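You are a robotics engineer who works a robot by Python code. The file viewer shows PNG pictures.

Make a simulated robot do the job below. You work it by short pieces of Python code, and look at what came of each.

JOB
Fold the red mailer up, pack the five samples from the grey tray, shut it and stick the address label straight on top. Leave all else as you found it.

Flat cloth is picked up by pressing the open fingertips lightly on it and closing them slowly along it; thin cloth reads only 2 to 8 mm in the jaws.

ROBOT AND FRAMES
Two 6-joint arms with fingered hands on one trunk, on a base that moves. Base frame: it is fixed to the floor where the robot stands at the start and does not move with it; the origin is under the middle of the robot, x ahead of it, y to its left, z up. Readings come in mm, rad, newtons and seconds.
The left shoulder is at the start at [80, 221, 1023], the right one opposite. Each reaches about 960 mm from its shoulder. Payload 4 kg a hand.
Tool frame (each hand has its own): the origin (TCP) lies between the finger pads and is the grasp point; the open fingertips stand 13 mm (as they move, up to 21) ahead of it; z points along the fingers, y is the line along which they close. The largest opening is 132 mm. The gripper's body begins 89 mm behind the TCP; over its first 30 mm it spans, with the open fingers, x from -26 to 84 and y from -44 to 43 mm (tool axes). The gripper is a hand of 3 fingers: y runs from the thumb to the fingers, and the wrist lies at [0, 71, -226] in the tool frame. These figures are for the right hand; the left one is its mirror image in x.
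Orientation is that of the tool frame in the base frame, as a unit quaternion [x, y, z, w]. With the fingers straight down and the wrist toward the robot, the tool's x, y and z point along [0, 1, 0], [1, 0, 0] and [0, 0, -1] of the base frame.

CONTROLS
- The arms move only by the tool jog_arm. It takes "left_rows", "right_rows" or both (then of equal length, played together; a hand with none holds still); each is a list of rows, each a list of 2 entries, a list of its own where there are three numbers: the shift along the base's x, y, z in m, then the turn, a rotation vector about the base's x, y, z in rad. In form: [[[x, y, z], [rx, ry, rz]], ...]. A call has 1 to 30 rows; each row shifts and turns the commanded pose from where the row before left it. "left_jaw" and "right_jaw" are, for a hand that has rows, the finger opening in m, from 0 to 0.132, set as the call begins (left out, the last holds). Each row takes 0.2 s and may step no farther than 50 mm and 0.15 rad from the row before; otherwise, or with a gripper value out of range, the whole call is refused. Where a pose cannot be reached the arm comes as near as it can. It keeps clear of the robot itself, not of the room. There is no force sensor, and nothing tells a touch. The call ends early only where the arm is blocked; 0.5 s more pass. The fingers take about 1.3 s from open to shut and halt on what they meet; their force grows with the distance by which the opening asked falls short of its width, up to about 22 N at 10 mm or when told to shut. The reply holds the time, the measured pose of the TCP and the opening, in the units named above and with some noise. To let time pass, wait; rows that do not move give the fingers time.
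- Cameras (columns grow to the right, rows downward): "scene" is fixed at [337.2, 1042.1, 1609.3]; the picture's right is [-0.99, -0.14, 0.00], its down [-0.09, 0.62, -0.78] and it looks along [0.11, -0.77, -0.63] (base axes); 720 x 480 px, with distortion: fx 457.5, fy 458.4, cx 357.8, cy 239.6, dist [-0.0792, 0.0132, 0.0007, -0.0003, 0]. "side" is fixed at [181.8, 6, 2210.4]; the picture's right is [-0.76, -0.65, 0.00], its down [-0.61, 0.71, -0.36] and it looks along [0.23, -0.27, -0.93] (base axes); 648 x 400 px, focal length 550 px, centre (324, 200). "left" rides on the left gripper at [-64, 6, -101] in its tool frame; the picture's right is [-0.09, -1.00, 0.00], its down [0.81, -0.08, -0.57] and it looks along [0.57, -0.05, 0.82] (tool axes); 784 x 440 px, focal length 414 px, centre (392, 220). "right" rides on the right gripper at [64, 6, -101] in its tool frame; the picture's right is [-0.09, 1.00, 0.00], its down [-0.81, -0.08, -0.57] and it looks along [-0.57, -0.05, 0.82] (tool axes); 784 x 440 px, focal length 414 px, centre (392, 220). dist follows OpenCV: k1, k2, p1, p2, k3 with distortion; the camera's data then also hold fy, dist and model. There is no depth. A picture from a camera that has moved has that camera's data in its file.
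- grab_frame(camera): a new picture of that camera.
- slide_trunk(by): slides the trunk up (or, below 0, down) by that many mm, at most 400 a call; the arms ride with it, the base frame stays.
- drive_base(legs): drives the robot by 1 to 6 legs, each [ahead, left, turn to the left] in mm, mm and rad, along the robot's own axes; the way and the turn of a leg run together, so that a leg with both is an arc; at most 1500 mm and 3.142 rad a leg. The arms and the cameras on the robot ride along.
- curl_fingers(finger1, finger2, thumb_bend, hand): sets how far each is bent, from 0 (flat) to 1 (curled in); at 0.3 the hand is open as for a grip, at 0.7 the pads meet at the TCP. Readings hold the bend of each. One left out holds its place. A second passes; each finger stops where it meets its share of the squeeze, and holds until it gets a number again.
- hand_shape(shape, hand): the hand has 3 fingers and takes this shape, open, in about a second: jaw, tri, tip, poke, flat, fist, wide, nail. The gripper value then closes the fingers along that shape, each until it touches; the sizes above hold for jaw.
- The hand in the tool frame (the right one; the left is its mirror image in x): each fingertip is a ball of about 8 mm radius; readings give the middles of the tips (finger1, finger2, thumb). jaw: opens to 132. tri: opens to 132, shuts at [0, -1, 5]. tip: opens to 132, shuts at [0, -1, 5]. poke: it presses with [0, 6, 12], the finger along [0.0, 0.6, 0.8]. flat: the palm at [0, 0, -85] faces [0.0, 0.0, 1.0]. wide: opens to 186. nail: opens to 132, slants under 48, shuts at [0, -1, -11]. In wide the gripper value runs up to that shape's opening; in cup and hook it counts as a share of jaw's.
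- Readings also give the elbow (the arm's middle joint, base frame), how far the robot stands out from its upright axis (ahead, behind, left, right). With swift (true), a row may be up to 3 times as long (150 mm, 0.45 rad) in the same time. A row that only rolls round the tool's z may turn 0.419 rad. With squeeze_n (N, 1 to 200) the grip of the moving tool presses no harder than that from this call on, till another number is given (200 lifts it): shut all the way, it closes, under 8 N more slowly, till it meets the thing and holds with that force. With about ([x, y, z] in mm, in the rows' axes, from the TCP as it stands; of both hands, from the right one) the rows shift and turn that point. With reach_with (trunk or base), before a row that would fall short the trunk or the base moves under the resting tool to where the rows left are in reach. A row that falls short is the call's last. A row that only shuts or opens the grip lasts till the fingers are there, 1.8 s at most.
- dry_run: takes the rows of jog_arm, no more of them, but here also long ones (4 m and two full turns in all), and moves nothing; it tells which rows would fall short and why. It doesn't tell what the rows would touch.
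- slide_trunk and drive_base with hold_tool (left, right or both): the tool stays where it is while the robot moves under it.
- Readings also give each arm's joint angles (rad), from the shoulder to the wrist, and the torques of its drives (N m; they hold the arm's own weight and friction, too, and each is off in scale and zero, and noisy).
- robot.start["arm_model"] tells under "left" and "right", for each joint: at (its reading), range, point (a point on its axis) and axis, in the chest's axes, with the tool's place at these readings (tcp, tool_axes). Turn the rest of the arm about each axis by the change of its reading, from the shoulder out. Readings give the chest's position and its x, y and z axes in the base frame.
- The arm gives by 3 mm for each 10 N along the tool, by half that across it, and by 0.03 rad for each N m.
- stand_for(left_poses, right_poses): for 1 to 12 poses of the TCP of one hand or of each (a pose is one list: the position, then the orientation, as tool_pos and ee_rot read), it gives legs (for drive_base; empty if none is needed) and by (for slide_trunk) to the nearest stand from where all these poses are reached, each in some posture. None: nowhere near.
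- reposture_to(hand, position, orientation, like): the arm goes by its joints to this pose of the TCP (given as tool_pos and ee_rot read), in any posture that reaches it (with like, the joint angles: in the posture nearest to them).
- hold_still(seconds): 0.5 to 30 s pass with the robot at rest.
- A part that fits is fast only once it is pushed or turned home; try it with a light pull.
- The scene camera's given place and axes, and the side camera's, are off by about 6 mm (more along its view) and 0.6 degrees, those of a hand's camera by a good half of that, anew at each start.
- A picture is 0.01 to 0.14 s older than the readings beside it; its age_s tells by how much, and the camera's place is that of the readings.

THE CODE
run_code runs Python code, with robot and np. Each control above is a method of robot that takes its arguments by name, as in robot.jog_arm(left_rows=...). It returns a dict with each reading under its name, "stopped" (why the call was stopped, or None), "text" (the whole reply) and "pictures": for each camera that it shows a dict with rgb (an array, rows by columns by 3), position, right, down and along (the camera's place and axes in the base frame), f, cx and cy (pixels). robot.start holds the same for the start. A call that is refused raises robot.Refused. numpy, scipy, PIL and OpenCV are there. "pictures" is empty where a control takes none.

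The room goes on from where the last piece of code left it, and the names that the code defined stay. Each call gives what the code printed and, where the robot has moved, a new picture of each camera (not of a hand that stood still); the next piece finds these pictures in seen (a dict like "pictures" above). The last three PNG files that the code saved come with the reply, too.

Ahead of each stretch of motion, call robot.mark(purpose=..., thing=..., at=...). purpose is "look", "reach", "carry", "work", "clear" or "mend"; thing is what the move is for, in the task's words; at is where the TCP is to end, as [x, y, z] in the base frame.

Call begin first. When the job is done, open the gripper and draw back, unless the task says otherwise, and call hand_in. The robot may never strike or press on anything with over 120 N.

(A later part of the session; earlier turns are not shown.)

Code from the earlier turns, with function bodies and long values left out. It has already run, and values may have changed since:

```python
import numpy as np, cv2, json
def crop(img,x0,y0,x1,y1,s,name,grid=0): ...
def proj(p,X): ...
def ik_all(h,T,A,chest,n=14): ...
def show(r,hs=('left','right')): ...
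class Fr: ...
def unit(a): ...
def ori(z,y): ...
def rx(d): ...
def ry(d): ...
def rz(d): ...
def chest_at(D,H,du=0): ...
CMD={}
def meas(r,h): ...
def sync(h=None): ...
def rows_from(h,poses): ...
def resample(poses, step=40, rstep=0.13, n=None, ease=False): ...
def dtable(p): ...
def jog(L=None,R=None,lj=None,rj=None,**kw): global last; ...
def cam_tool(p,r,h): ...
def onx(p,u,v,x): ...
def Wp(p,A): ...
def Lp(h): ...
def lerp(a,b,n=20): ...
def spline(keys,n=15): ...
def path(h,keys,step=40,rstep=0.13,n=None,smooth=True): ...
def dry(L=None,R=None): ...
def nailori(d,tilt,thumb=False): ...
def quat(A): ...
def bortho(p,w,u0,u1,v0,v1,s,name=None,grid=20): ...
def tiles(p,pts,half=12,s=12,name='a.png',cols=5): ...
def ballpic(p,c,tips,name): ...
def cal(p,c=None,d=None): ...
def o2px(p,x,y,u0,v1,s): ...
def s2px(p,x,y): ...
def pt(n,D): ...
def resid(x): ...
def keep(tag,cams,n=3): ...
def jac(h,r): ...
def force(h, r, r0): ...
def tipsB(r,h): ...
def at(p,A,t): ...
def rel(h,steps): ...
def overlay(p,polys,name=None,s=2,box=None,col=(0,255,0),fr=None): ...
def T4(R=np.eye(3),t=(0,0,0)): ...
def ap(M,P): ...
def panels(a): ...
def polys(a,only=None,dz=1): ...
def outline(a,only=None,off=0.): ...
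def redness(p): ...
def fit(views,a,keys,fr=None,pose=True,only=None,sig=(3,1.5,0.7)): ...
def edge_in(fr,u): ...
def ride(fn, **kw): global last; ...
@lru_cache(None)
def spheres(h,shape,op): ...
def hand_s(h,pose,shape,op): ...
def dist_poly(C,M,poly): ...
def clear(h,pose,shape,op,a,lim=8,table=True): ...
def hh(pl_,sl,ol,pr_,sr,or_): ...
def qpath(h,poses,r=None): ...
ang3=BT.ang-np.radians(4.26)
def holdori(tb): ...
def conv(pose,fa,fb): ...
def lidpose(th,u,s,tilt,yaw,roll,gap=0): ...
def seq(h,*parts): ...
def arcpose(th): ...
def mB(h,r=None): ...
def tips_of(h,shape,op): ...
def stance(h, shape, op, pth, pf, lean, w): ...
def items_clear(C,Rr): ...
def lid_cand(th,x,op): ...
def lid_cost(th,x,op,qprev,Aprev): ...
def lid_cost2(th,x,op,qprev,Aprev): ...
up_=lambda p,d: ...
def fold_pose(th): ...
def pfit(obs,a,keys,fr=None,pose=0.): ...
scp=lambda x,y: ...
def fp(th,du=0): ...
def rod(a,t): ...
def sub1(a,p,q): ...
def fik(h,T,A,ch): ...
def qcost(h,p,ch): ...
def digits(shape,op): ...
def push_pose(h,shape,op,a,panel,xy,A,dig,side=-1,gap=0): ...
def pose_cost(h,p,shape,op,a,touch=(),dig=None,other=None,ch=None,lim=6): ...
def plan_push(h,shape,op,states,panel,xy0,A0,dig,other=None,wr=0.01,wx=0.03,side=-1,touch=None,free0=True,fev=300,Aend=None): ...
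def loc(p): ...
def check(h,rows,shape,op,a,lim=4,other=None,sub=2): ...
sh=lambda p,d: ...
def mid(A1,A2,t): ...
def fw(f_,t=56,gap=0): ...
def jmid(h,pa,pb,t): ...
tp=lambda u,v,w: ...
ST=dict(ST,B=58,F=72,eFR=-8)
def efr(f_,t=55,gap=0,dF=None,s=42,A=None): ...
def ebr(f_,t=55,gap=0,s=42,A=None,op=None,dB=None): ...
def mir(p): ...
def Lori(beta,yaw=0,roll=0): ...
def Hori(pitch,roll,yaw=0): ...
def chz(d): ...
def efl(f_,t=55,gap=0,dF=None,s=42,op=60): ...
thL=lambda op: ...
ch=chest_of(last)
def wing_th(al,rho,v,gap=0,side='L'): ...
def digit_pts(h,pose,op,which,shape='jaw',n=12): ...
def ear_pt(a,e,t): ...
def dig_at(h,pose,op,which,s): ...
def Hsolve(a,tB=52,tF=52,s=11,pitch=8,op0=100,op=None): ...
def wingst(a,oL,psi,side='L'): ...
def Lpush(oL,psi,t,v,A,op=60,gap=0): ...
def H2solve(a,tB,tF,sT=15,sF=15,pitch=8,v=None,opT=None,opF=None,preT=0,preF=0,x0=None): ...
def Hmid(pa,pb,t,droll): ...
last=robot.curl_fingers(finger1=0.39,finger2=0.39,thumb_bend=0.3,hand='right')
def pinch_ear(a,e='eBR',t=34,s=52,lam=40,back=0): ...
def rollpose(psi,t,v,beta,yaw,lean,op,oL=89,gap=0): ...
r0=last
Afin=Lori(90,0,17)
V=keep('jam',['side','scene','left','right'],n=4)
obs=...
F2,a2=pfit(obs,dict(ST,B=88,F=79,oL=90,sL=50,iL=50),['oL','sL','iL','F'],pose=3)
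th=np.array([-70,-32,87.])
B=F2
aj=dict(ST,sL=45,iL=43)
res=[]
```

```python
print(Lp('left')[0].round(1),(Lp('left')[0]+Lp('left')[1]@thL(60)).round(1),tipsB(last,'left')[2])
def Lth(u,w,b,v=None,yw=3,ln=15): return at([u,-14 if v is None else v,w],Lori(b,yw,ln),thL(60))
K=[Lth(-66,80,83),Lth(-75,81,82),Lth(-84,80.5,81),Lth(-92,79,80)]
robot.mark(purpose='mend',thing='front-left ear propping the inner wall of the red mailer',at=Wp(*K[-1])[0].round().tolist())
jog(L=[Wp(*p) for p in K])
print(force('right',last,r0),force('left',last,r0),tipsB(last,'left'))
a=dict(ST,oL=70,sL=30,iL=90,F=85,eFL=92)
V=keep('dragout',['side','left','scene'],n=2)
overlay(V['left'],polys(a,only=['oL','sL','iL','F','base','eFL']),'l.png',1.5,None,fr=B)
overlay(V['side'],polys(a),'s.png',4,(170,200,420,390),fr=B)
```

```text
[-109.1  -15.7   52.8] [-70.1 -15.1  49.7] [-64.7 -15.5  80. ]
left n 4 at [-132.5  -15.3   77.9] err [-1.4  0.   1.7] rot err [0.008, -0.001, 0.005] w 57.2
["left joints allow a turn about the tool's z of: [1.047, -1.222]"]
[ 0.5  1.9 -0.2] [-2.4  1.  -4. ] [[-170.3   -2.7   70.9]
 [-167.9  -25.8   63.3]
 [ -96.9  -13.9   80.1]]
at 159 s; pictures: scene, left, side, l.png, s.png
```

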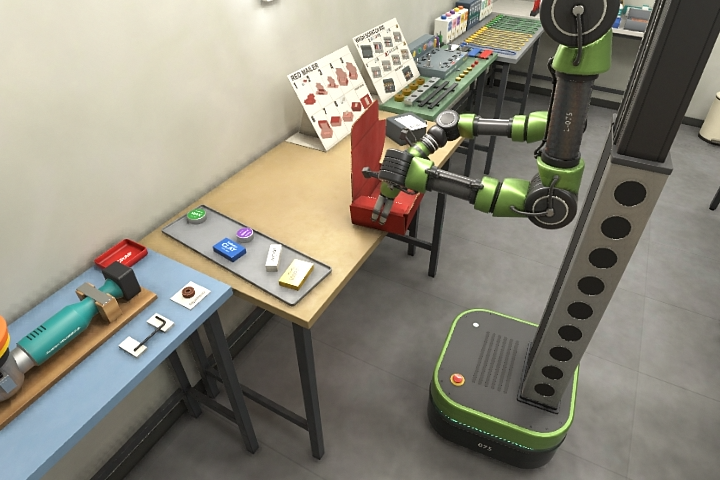

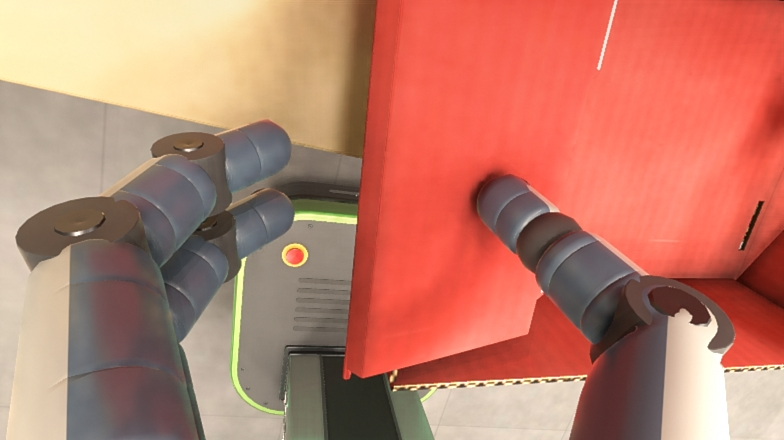

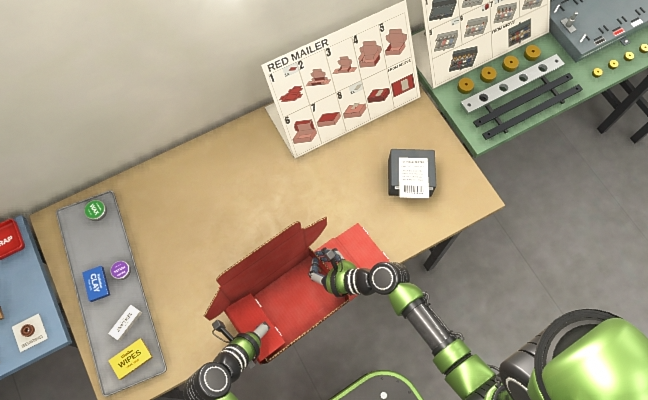

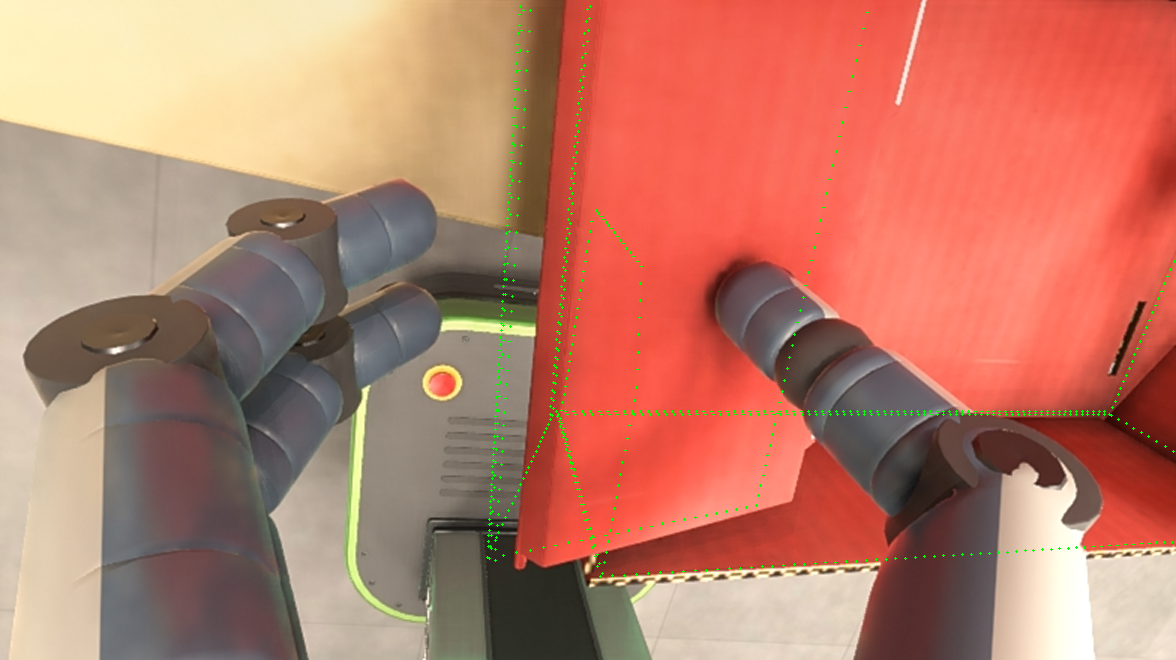

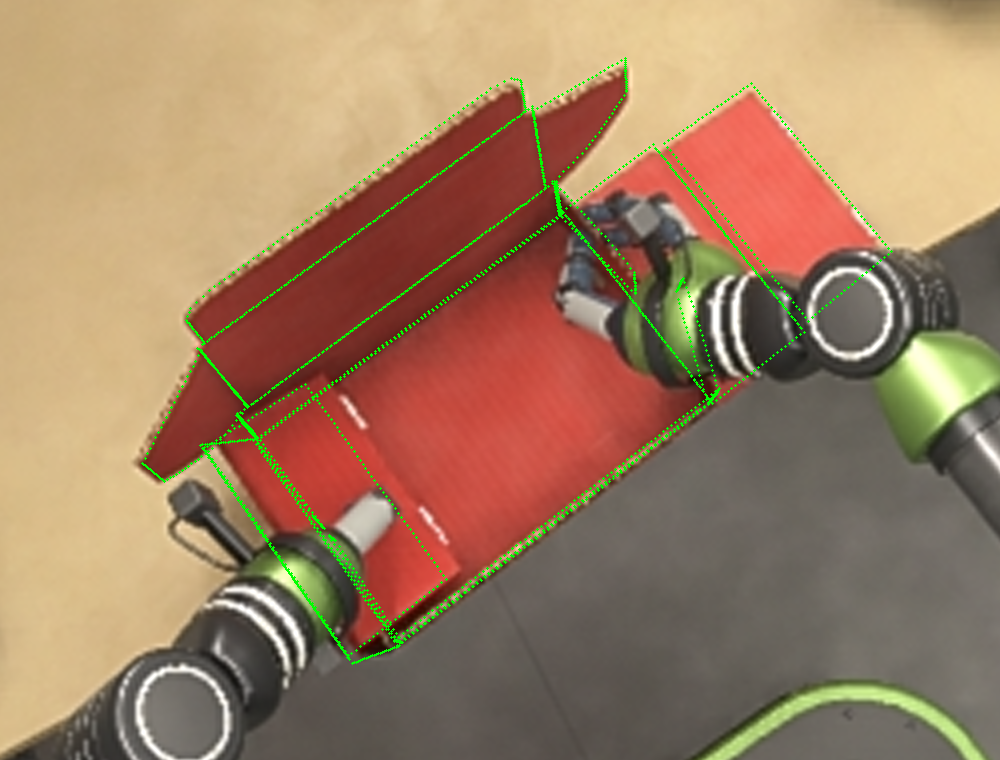

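```python
crop(V['left']['rgb'].astype(np.uint8),330,330,450,410,9,'l.png',grid=10)
obs=[(V['left'],'oL',(-80,75.7),(347,377)),(V['left'],'iL',(-76,0),(361,377.5)),(V['left'],'iL',(-73.6,72.6),(529,334)),(V['left'],'F',(121.3,75),(394,389)),(V['left'],'iL',(25,75.6),(600,69)),(V['left'],'base',(123.6,-79.2),(738,278)),
     (V['side'],'iR',(-73.6,72.6),(170+752/4-0.5,200+91/4-0.5)),(V['side'],'iL',(-73.6,72.6),(170+461/4-.5,200+572/4-.5))]
F2,a2=pfit(obs,dict(ST,B=88,F=85,oL=78,sL=45,iL=70),['oL','sL','iL','F'],pose=3)
M=panels(a2)['iL'][0]; print('crease2',M[:3,3].round(1),'thumb in panel',((tipsB(last,'left')[2]-M[:3,3])@M[:3,:3]).round(1))
for e in (90,100,110):
    M=panels(dict(a2,eFL=e))['eFL'][0]; q=proj(V['left'],F2.W(ap(M,[(-73,0),(-72.2,12)]))); d=q[1]-q[0]; print(e,np.degrees(np.arctan2(-d[1],d[0])).round(),ear_pt(dict(a2,eFL=e),'eFL',51).round(1))
```

```text
pfit [-1.   0.4 -0.4] {'oL': 78.5, 'sL': 34.1, 'iL': 79.8, 'F': 82.8} [ 0.6 -1.7 -0.5 -1.1 -0.3  0.2  0.2  0.  -0.2  3.5 -1.1 -1.3  0.1 -1.3 -0.5 -1.2]
crease2 [-136.1    0.    81.4] thumb in panel [-13.9  38.6  -7.2]
90 81.0 [-121.3  -37.4   76.7]
100 69.0 [-112.4  -38.2   76.6]
110 59.0 [-103.9  -40.5   76.3]
at 159 s; pictures: l.png
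```

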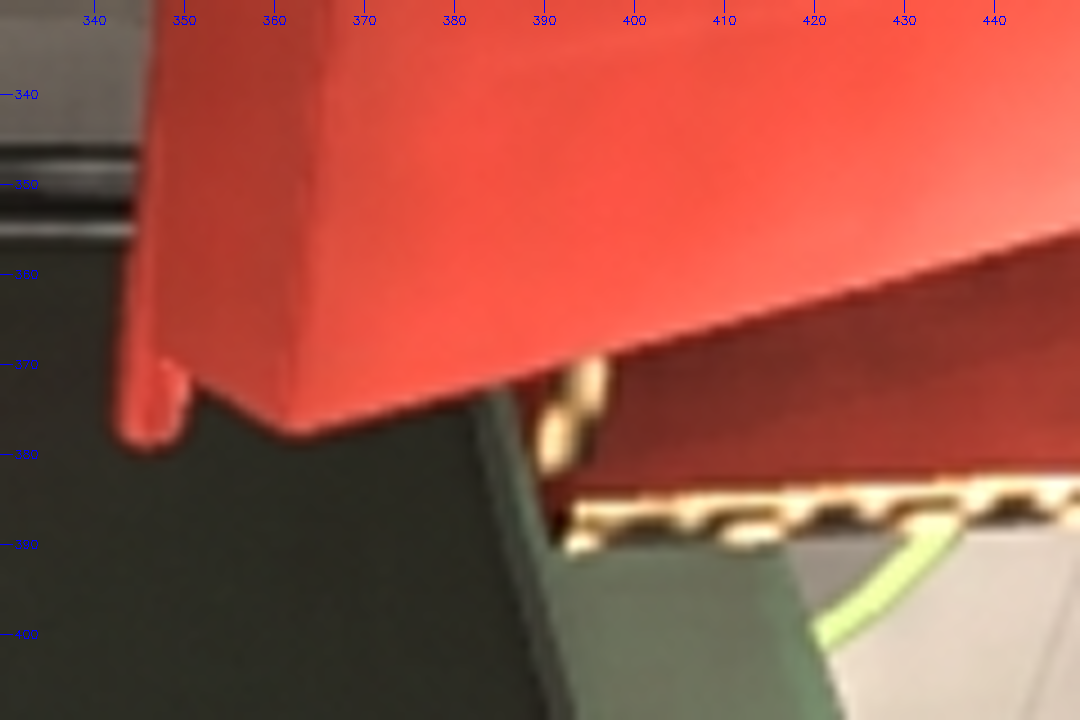

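```python
B=F2; ST.update(a2); ST['eFL']=100
print((Lp('left')[0]+Lp('left')[1]@thL(60)).round(1),tipsB(last,'left')[2])
K=[Lth(-89,71,83),Lth(-85.5,63,86)]
robot.mark(purpose='work',thing='left inner wall of the red mailer',at=Wp(np.array([-120.3,-16,25.]),Afin)[0].round().tolist())
jog(L=[Wp(*p) for p in K])
print(force('right',last,r0),force('left',last,r0),tipsB(last,'left'))
a=dict(ST,oL=83,sL=40,iL=90,F=86,eFL=90)
V=keep('roll2',['side','left'],n=2)
overlay(V['left'],polys(a,only=['oL','sL','iL','F','base','eFL']),'l.png',1.5,None,fr=B)
```

```text
[-90.9 -15.1  79. ] [-95.8 -15.   80.1]
left n 2 at [-125.8  -17.4   64.6] err [-1.2 -1.   0.5] rot err [0.001, -0.007, -0.004] w 60.0
["left joints allow a turn about the tool's z of: [1.222, -1.047]"]
[ 0.5  2.6 -0.3] [-2.2  2.1 -4.1] [[-164.3   -5.6   61.1]
 [-162.3  -28.8   53.6]
 [ -86.3  -14.9   63.3]]
at 160 s; pictures: scene, left, side, l.png
```

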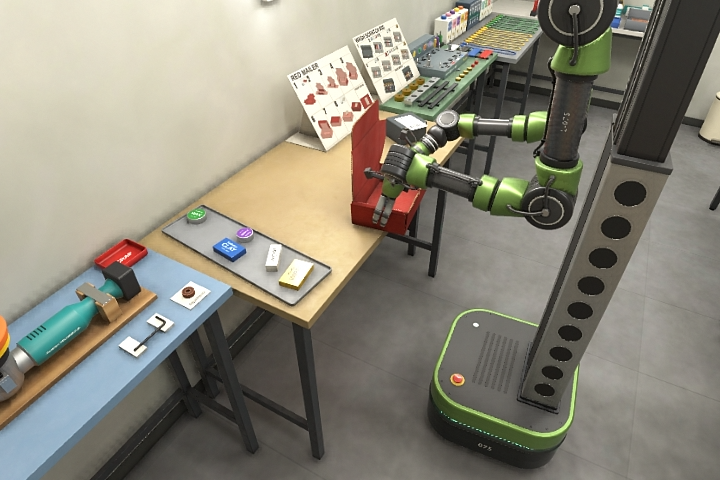

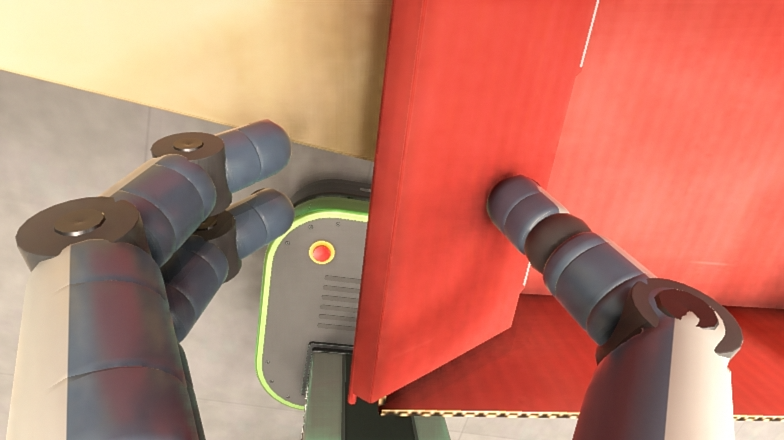

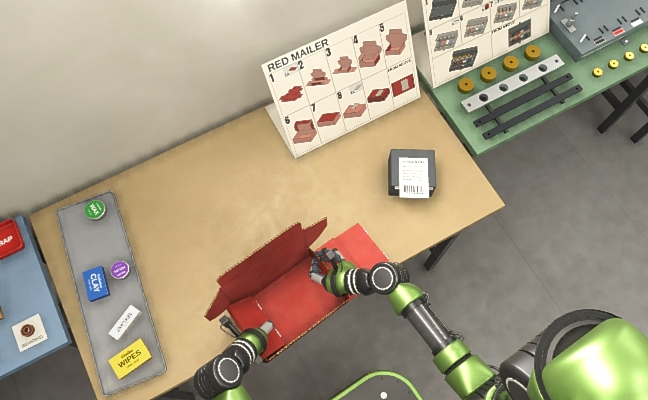

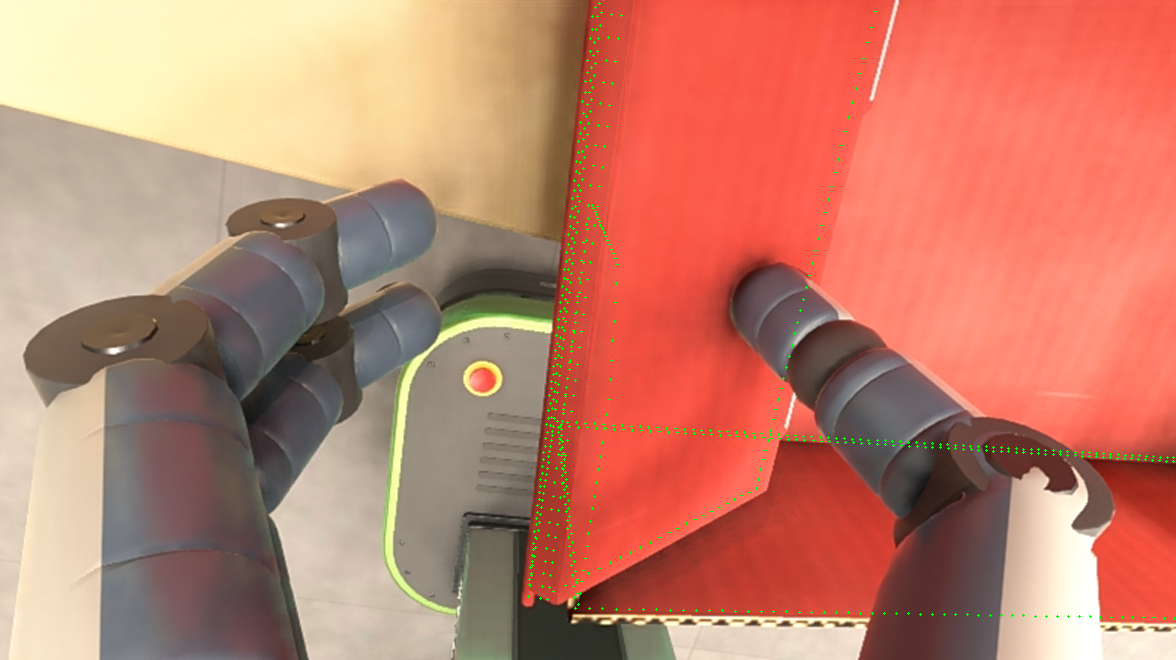

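```python
K=[Lth(-83,54,88,yw=1,ln=16),Lth(-83,45,90,yw=0,ln=17)]
jog(L=[Wp(*p) for p in K])
fL=force('left',last,r0); print(force('right',last,r0),fL,tipsB(last,'left'))
if np.linalg.norm(fL)<14:
    p0=Lp('left')[0]; print(p0)
    LB=[(np.array([-121,p0[1],w]),Afin) for w in (42,36,31,28,26)]
    jog(L=[Wp(*p) for p in LB],lj=0)
    print(force('right',last,r0),force('left',last,r0),tipsB(last,'left'))
    print(last['text'])
a=dict(ST,oL=90,sL=80,iL=100,F=86,eFL=90)
V=keep('pinchL',['side','left','scene'],n=2)
overlay(V['left'],polys(a,only=['oL','sL','iL','F','base']),'l.png',1.5,None,fr=B)
overlay(V['side'],polys(a),'s.png',4,(170,200,420,390),fr=B)
```

```text
left n 2 at [-124.4  -16.5   50.3] err [-2.4 -1.4  1.6] rot err [0.003, -0.003, -0.004] w 59.9
["left joints allow a turn about the tool's z of: [1.396, -1.047]"]
[ 0.6  1.5 -0.3] [-2.9  2.3 -4.1] [[-162.7   -3.5   50. ]
 [-162.   -26.4   41.5]
 [ -85.   -15.3   46.2]]
[-122.    -15.14   48.73]
left n 5 at [-122.3  -15.3   27.9] err [-1.3 -0.2  1.9] rot err [0.004, 0.001, -0.003] w 39.9
["left joints allow a turn about the tool's z of: [1.745, -1.047]"]
[ 0.1  3.2 -1. ] [-2.8  2.7 -3.6] [[-140.5   -1.8   26.4]
 [-139.3  -25.5   20.1]
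 [ -82.1  -14.5   24.1]]
clock: 162.8
left_tool_pos: [426.1, -5.7, 828.3]
left_ee_rot: [0.109, 0.983, -0.016, 0.149]
left_gripper_width: 39.9
left_shape: jaw
left_bend: [0.64, 0.64, 0.52]
left_fingertips: [[-12.4, 18.3, 5.4], [12.1, 17.0, 4.4], [0.2, -40.2, 3.9]]
left_joint angles: [-0.122, -0.199, 0.0, 1.749, 0.684, -1.206, 1.506]
left_joint torques: [0.33, 3.97, -0.6, 7.53, 0.09, 0.19, 0.01]
left_elbow: [62.0, 213.7, 1087.6]
right_tool_pos: [430.3, -257.2, 849.4]
right_ee_rot: [0.911, -0.074, 0.405, 0.036]
right_gripper_width: 0.0
right_shape: jaw
right_bend: [0.71, 0.7, 0.71]
right_fingertips: [[12.4, 7.3, 4.3], [-11.4, 8.7, 5.3], [-0.3, -7.4, 3.1]]
right_joint angles: [-0.024, -0.216, 0.0, 1.644, 1.007, -0.96, 0.742]
right_joint torques: [-0.12, 3.06, -0.64, 6.35, 0.23, -0.08, -0.46]
right_elbow: [-67.8, -214.0, 1088.0]
left joints allow a turn about the tool's z of: [1.745, -1.047]
trunk travel left (down, up): [-716.0, 124.0]
robot x, y, heading: [-41.4, 12.2, -0.287]
stands out: [554.0, 290.0, 300.0, 294.0]
chest position: [-42.0, 9.4, 1462.4]
chest axes: [[0.9599, -0.2802, -0.0006], [0.2802, 0.9599, 0.0002], [0.0005, -0.0004, 1.0]]
at 163 s; pictures: scene, left, side, l.png, s.png
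```

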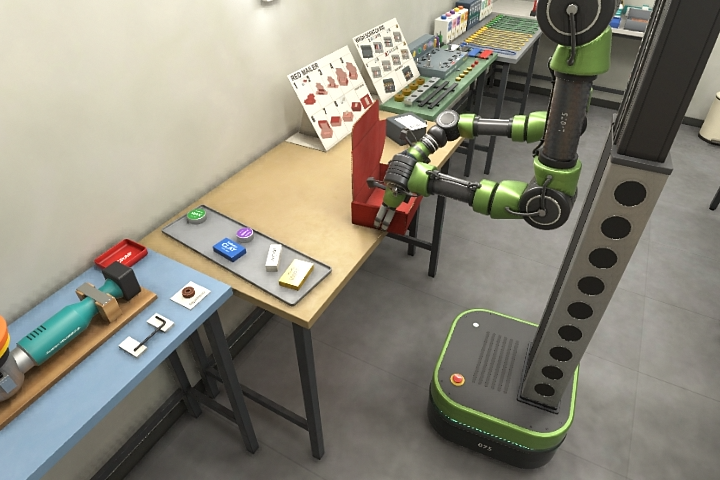

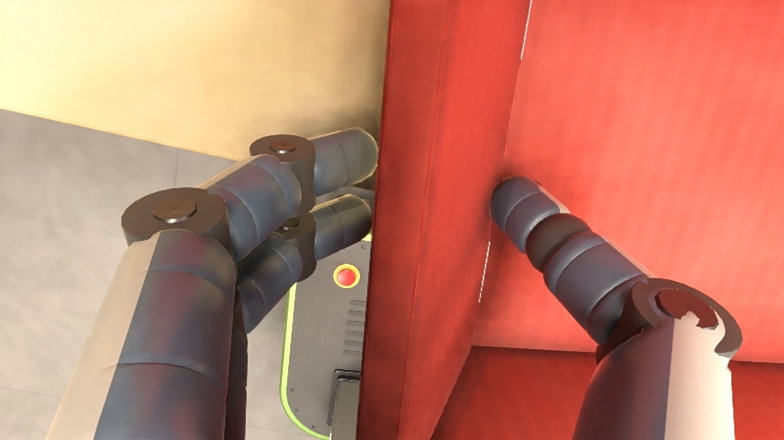

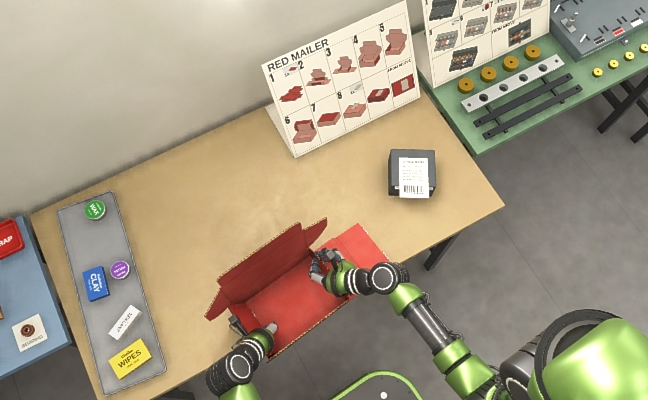

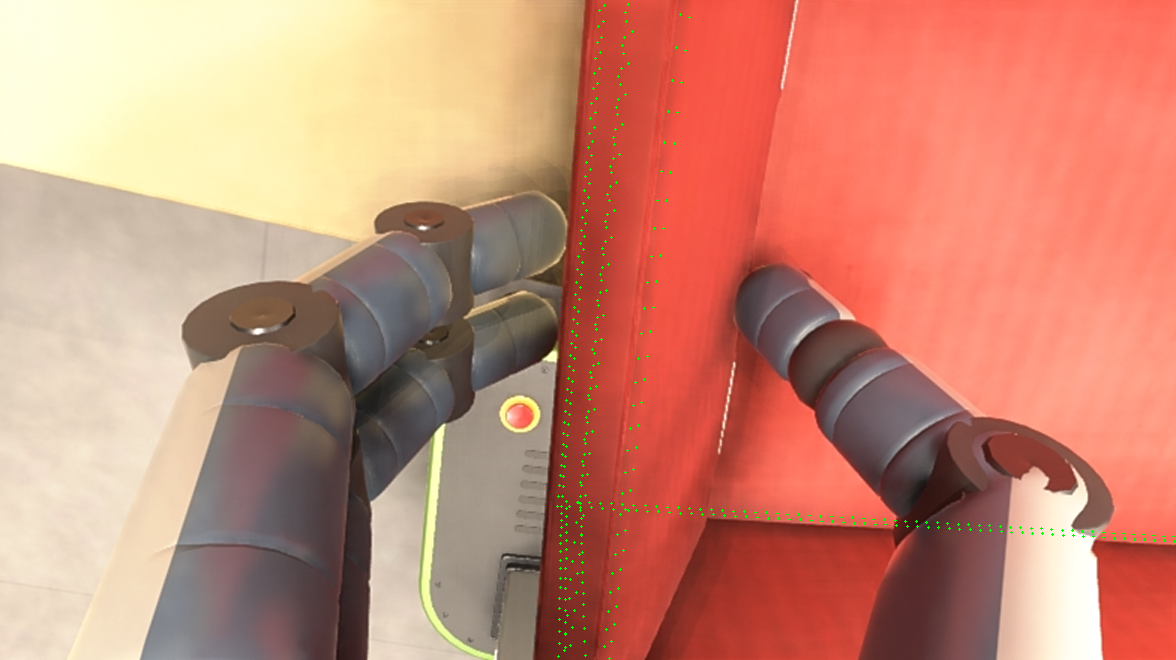

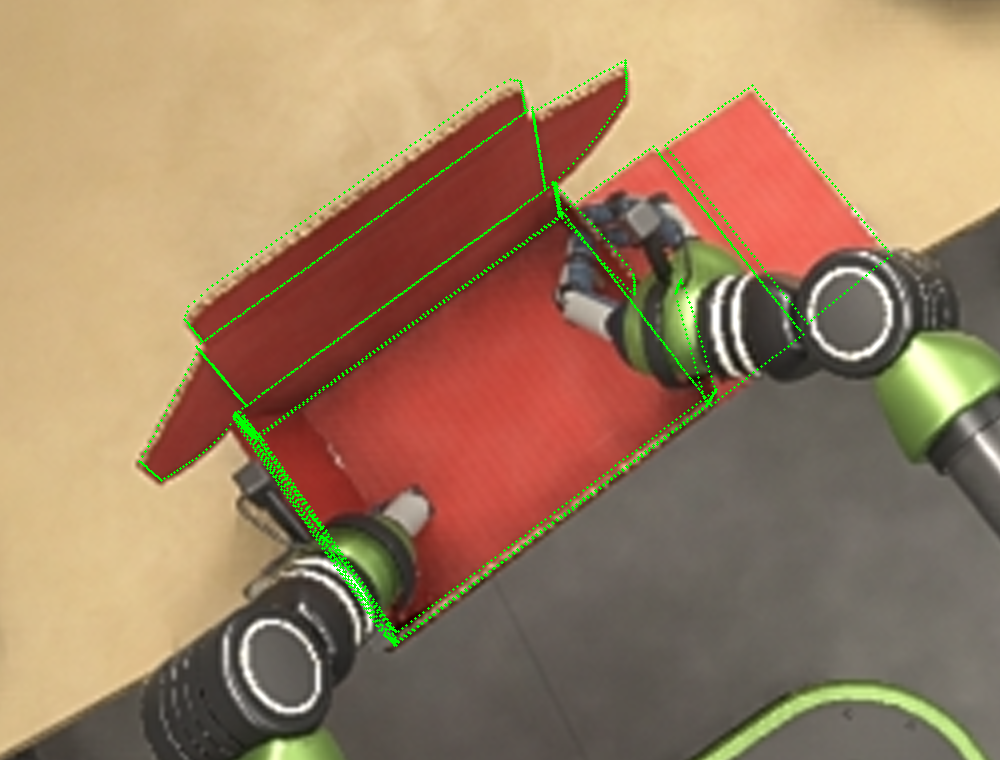

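```python
jog(lj=0)
print(force('right',last,r0),force('left',last,r0),tipsB(last,'left'),last['left_bend'])
print([l for l in last['text'].split('\n') if not l.startswith(('left_','right_'))])
V=keep('pinchL2',['side','left','scene'],n=2)
overlay(V['left'],polys(a,only=['oL','sL','iL','F','base']),'l.png',1.5,None,fr=B)
overlay(V['side'],polys(a),'s.png',4,(170,200,420,390),fr=B)
```

```text
left n 1 at [-124.7  -16.7   24.2] err [-3.7 -1.6 -1.8] rot err [-0.0, 0.003, -0.005] w 16.9
["left joints allow a turn about the tool's z of: [1.745, -1.047]"]
[-3.9  0.2  0.3] [2.6 3.5 0.1] [[-124.3   -4.3   25.7]
 [-124.6  -27.7   19.2]
 [-103.1  -16.5   23.4]] [0.74, 0.74, 0.59]
['clock: 164.0', "left joints allow a turn about the tool's z of: [1.745, -1.047]", 'trunk travel left (down, up): [-716.0, 124.0]', 'robot x, y, heading: [-41.3, 12.3, -0.287]', 'stands out: [555.0, 290.0, 301.0, 294.0]', 'chest position: [-40.0, 8.4, 1462.5]', 'chest axes: [[0.96, -0.2801, -0.0011], [0.2801, 0.96, 0.0], [0.0011, -0.0003, 1.0]]']
at 164 s; pictures: scene, left, side, l.png, s.png
```

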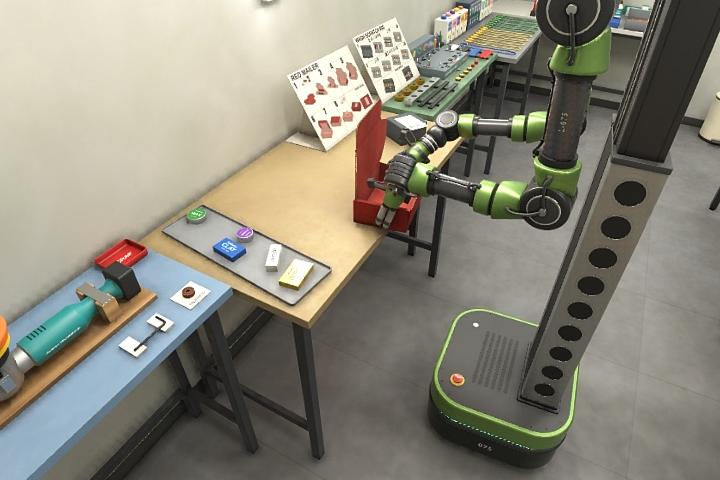

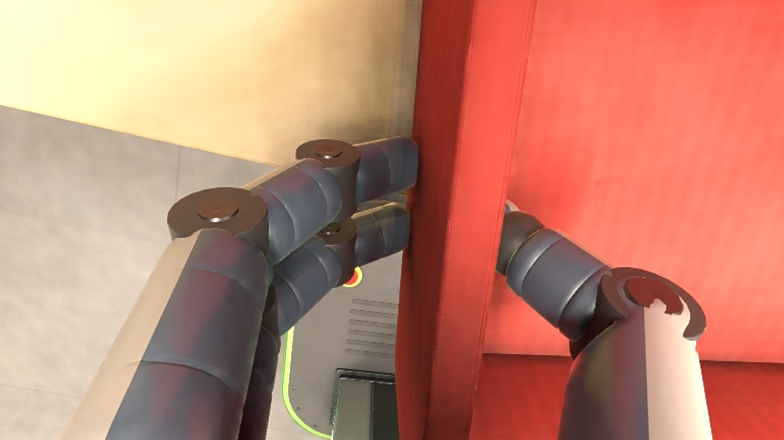

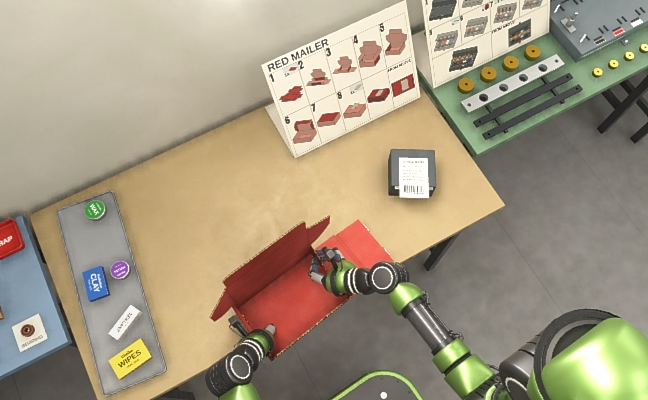

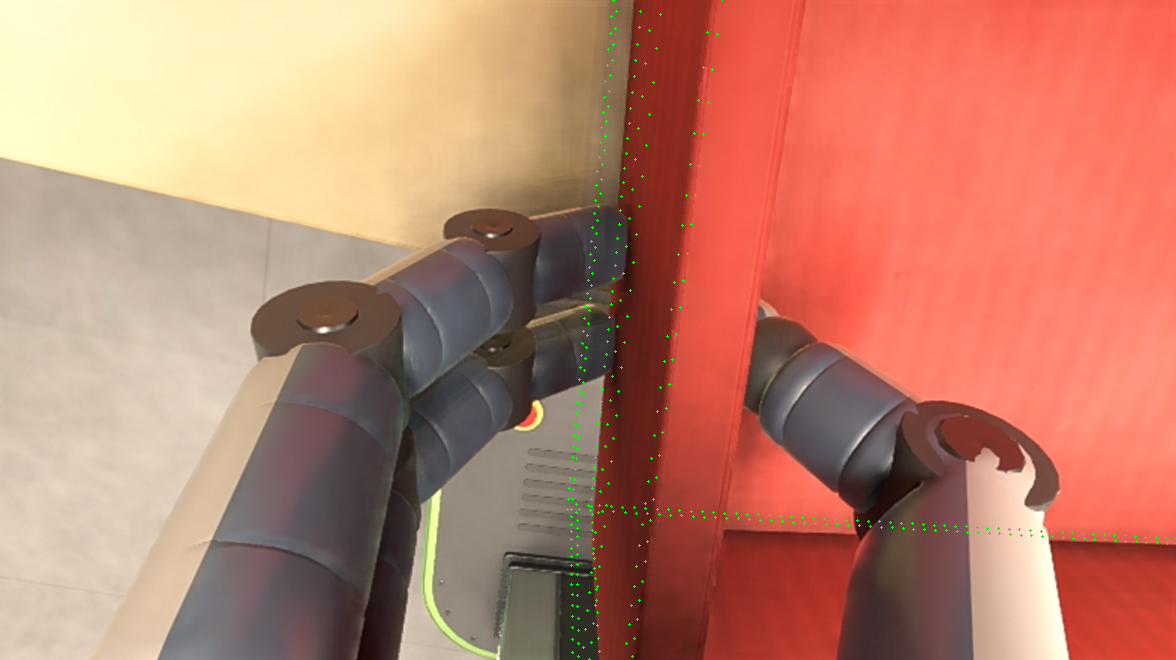

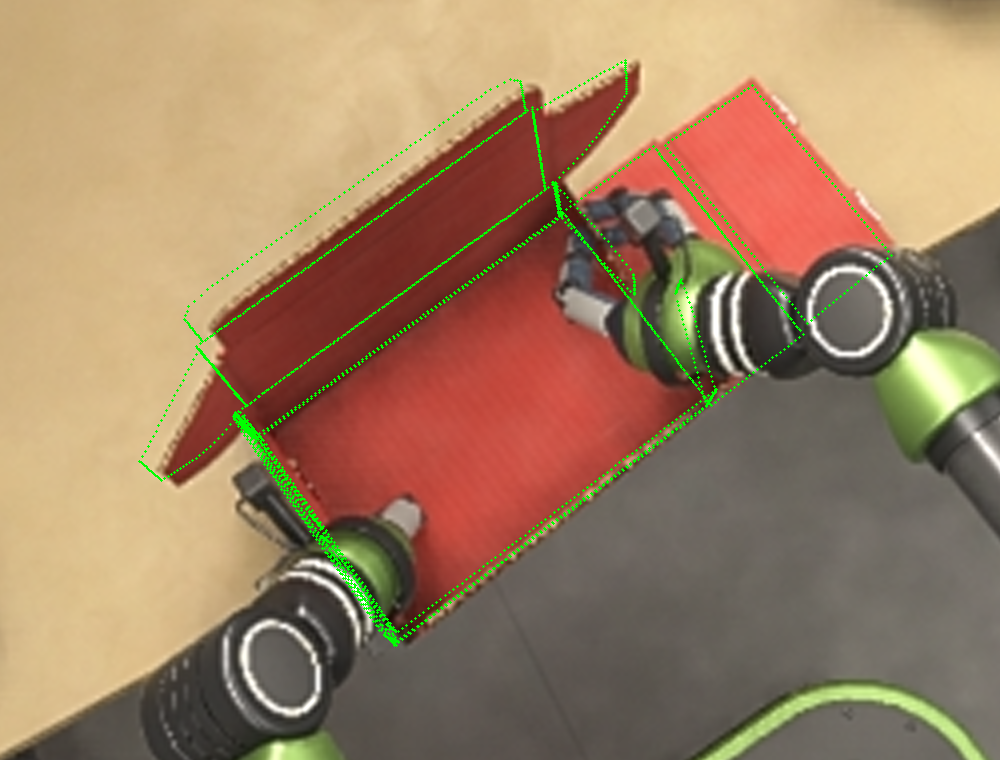

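```python
V=keep('pinchL3',['side','left','scene','right'],n=4)
a=dict(ST,oL=90,sL=85,iL=95,F=86,eFL=90,B=90)
F_,a_=fit([V['side'],V['scene']],a,['B','F'],fr=Fr(B.W([6,0,0]),B.ang),pose=True,only=['oR','iR','lid','tuck','dR','dL','F','oL'])
overlay(V['left'],polys(a_,only=['oL','sL','iL','F','base']),'l.png',1.5,None,fr=F_)
crop(V['side']['rgb'].astype(np.uint8),205,265,335,375,8,'s.png',grid=10)
overlay(V['scene'],polys(a_),'c.png',8,(335,150,455,250),fr=F_)
```

```text
fit [ 1.5 -0.6] yaw 1.05 {'B': np.float64(90.9), 'F': np.float64(112.0)} -195.7
at 164 s; pictures: l.png, s.png, c.png
```

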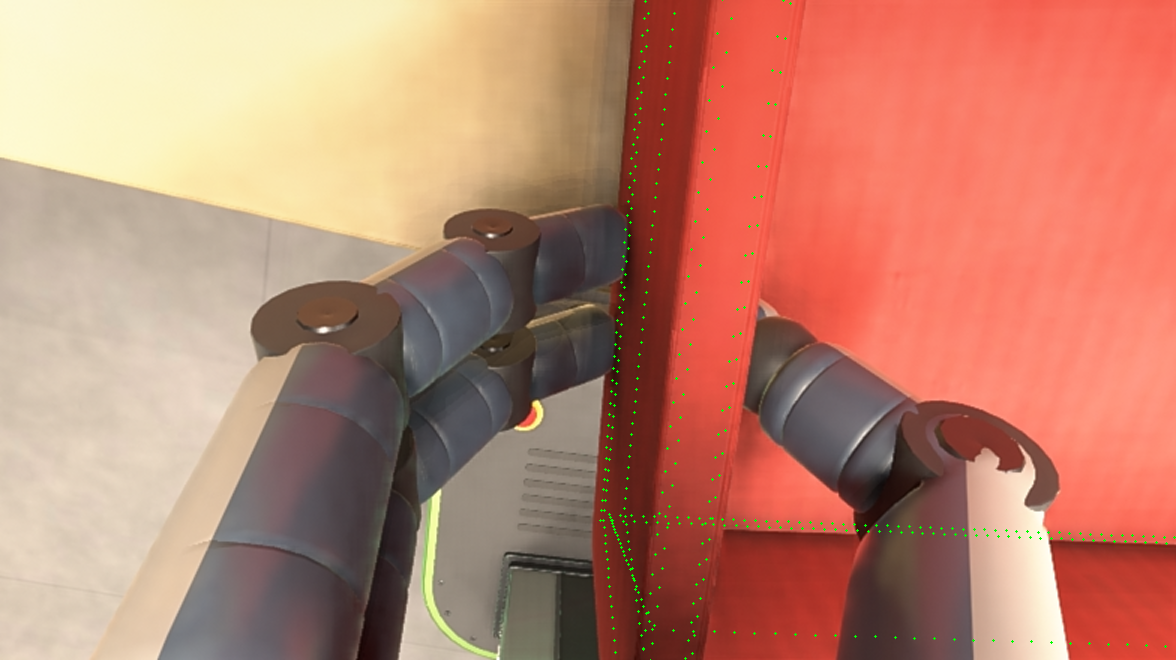

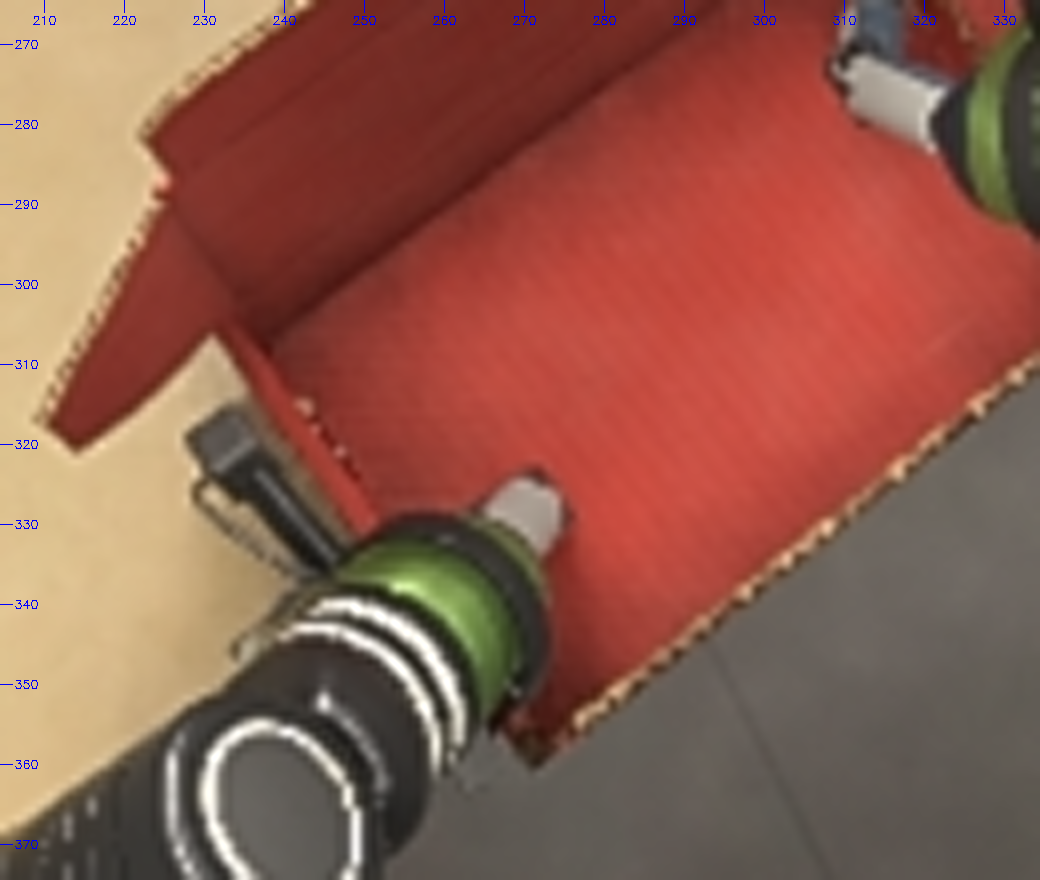

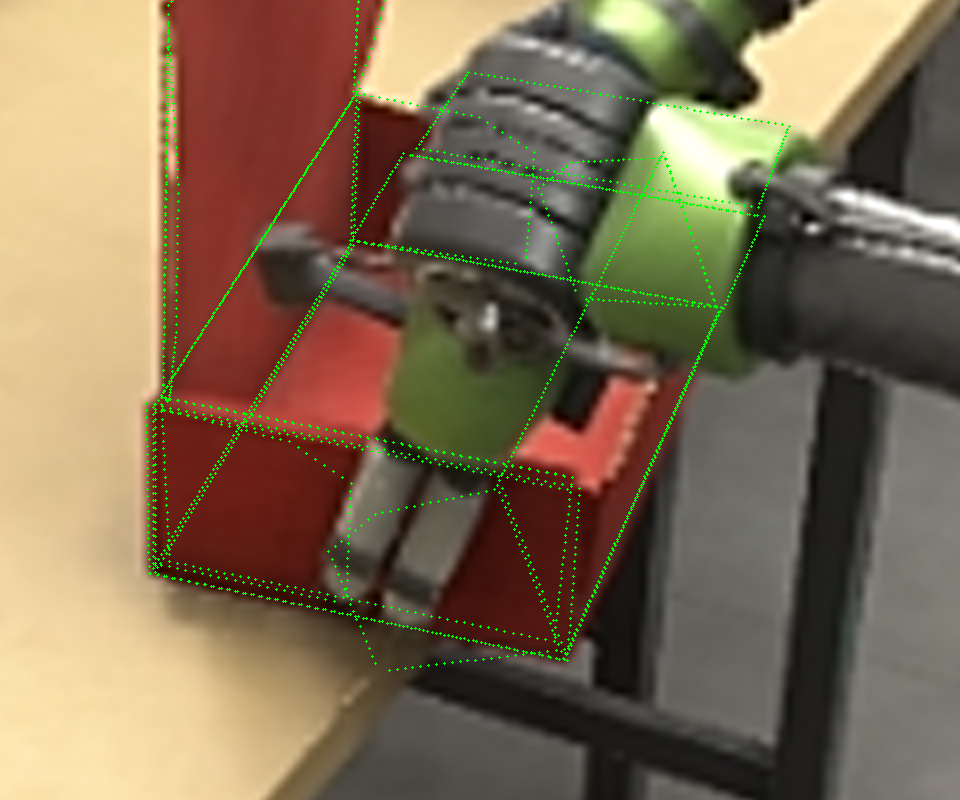

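```python
B=F_; ST.update(oL=90,sL=65,iL=115,F=83,B=90.5,eFL=90,eBL=90,eBR=90)
print([round(float(edge_in(B,u))) for u in (-123,0,123,200,278)],np.degrees(B.ang-ang3))
print(tipsB(last,'left'),tipsB(last,'right'),Lp('left')[0],mB('left')[0])
for Fv in (80,83,86):
    print(Fv,proj(V['scene'],B.W(ap(panels(dict(ST,F=Fv))['F'][0],[(121.3,75)]))).round(1),proj(V['side'],B.W(ap(panels(dict(ST,F=Fv))['F'][0],[(121.3,75)]))).round(1))
print('seen',(335+600/8-.5,150+490/8-.5),(271.5,360))
```

```text
[-19, -39, -59, -72, -84] 9.281328857576813
[[-131.8   -1.3   25.7]
 [-132.5  -24.8   19.2]
 [-110.9  -13.9   23.4]] [[124.8  55.   57.1]
 [125.   38.8  39.7]
 [111.5  45.9  48.1]] [-128.73  -12.22   26.  ] [-132.47  -13.72   24.19]
80 [[411.3 211.7]] [[273.  360.8]]
83 [[410.  211.2]] [[272.  359.4]]
86 [[408.6 210.8]] [[271. 358.]]
seen (409.5, 210.75) (271.5, 360)
at 164 s; pictures: none, as the robot has not moved
```

```python
pR=Lp('right'); A_=pR[1]; Apush=ori([0,0.74,-0.67],[1,0,0])
def fpush(Fv,gap=0,u=75,t=60): return push_pose('right','jaw',30,dict(ST,F=Fv),'F',(-u-23,t),Apush,'f',gap=gap)
keys=[(pR[0]-A_[:,2]*35+[4,0,6],A_),(np.array([110,-15,122.]),mid(A_,Apush,.4)),(np.array([90,-85,118.]),Apush),sh(fpush(83,gap=14),(0,-2,14)),fpush(83,gap=5)]
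go=path('right',keys,step=36)
a=dict(ST,eBR=68); check('right',go,'jaw',30,a,lim=10)
rowsR=go+[Wp(*fpush(86)),Wp(*fpush(89.5))]
print(fpush(89.5)[0],[hh(Lp('left'),'jaw',10,loc(p),'jaw',30)[0] for p in rowsR])
```

```text
0 [119.  20.  76.] [  0 -16 102  56 -58  45]    {'f1m/eBR-': 9, 'f1d/eBR-': -3, 'f1T/eBR-': -5, 'f2m/eBR-': -1, 'f2d/eBR-': -8, 'f2T/eBR+': -8, 'f2d/eBR+': -1}
1 [117.   2. 106.] [ -1 -20 109  54 -60  50]    {}
2 [107. -25. 122.] [ -3 -24 115  52 -58  54]    {}
3 [ 98. -60. 120.] [ -6 -30 118  52 -54  54]    {}
4 [ 87. -93. 115.] [-11 -35 120  51 -47  55]    {}
5 [  78. -117.   90.] [-17 -37 117  54 -40  53]    {}
6 [  75. -113.   61.] [-17 -35 111  57 -37  49]    {'f1T/F-': 5, 'f1d/F-': 8}
[  74.8  -100.34   64.  ] [139, 137, 128, 124, 125, 132, 133, 128, 126]
at 164 s; pictures: none, as the robot has not moved
```

```python
robot.mark(purpose='work',thing='front wall of the red mailer',at=rowsR[-1][0].round().tolist())
rL=last
jog(R=rowsR,rj=30)
print(force('left',last,rL),tipsB(last,'right'))
robot.mark(purpose='work',thing='tabs of the left inner wall of the red mailer',at=(CMD['left'][0]-[0,0,11]).round().tolist())
rL=last
jog(L=rel('left',[(0,0,-5),(0,0,-3),(0,0,-3)]))
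print(force('left',last,rL),tipsB(last,'left'))
print([l for l in last['text'].split('\n') if not l.startswith(('left_','right_'))])
V=keep('pressL',['side','left','scene','right'],n=3)
a=dict(ST,oL=90,sL=90,iL=90,F=89,B=88,eBR=68)
overlay(V['left'],polys(a,only=['oL','sL','iL','F','base']),'l.png',1.5,None,fr=B)
overlay(V['side'],polys(a),'s.png',4,(170,200,420,390),fr=B)
```

```text
right n 9 at [  75.7 -101.2   65.6] err [ 0.9 -0.9  1.6] rot err [-0.005, -0.002, -0.001] w 30.2
["right joints allow a turn about the tool's z of: [0.524, -5.236]"]
[-4.  -1.2 -1.7] [[  98.9  -88.9   71. ]
 [  98.4 -105.7   53.7]
 [  50.6  -97.9   63.4]]
left n 3 at [-131.1  -12.1   23. ] err [-2.3  0.1  8. ] rot err [0.011, -0.003, -0.002] w 12.0
["left joints allow a turn about the tool's z of: [4.887, -0.873]"]
[  0.4  -0.4 -13.4] [[-129.2    0.3   23.6]
 [-128.6  -22.7   16.7]
 [-108.6  -12.1   21.1]]
['clock: 167.7', "left joints allow a turn about the tool's z of: [4.887, -0.873]", 'trunk travel left (down, up): [-716.0, 124.0]', 'robot x, y, heading: [-41.4, 12.3, -0.287]', 'stands out: [501.0, 290.0, 300.0, 334.0]', 'chest position: [-43.1, 9.5, 1463.1]', 'chest axes: [[0.96, -0.2801, 0.0005], [0.2801, 0.96, 0.0003], [-0.0006, -0.0001, 1.0]]']
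at 168 s; pictures: scene, right, left, side, l.png, s.png
```

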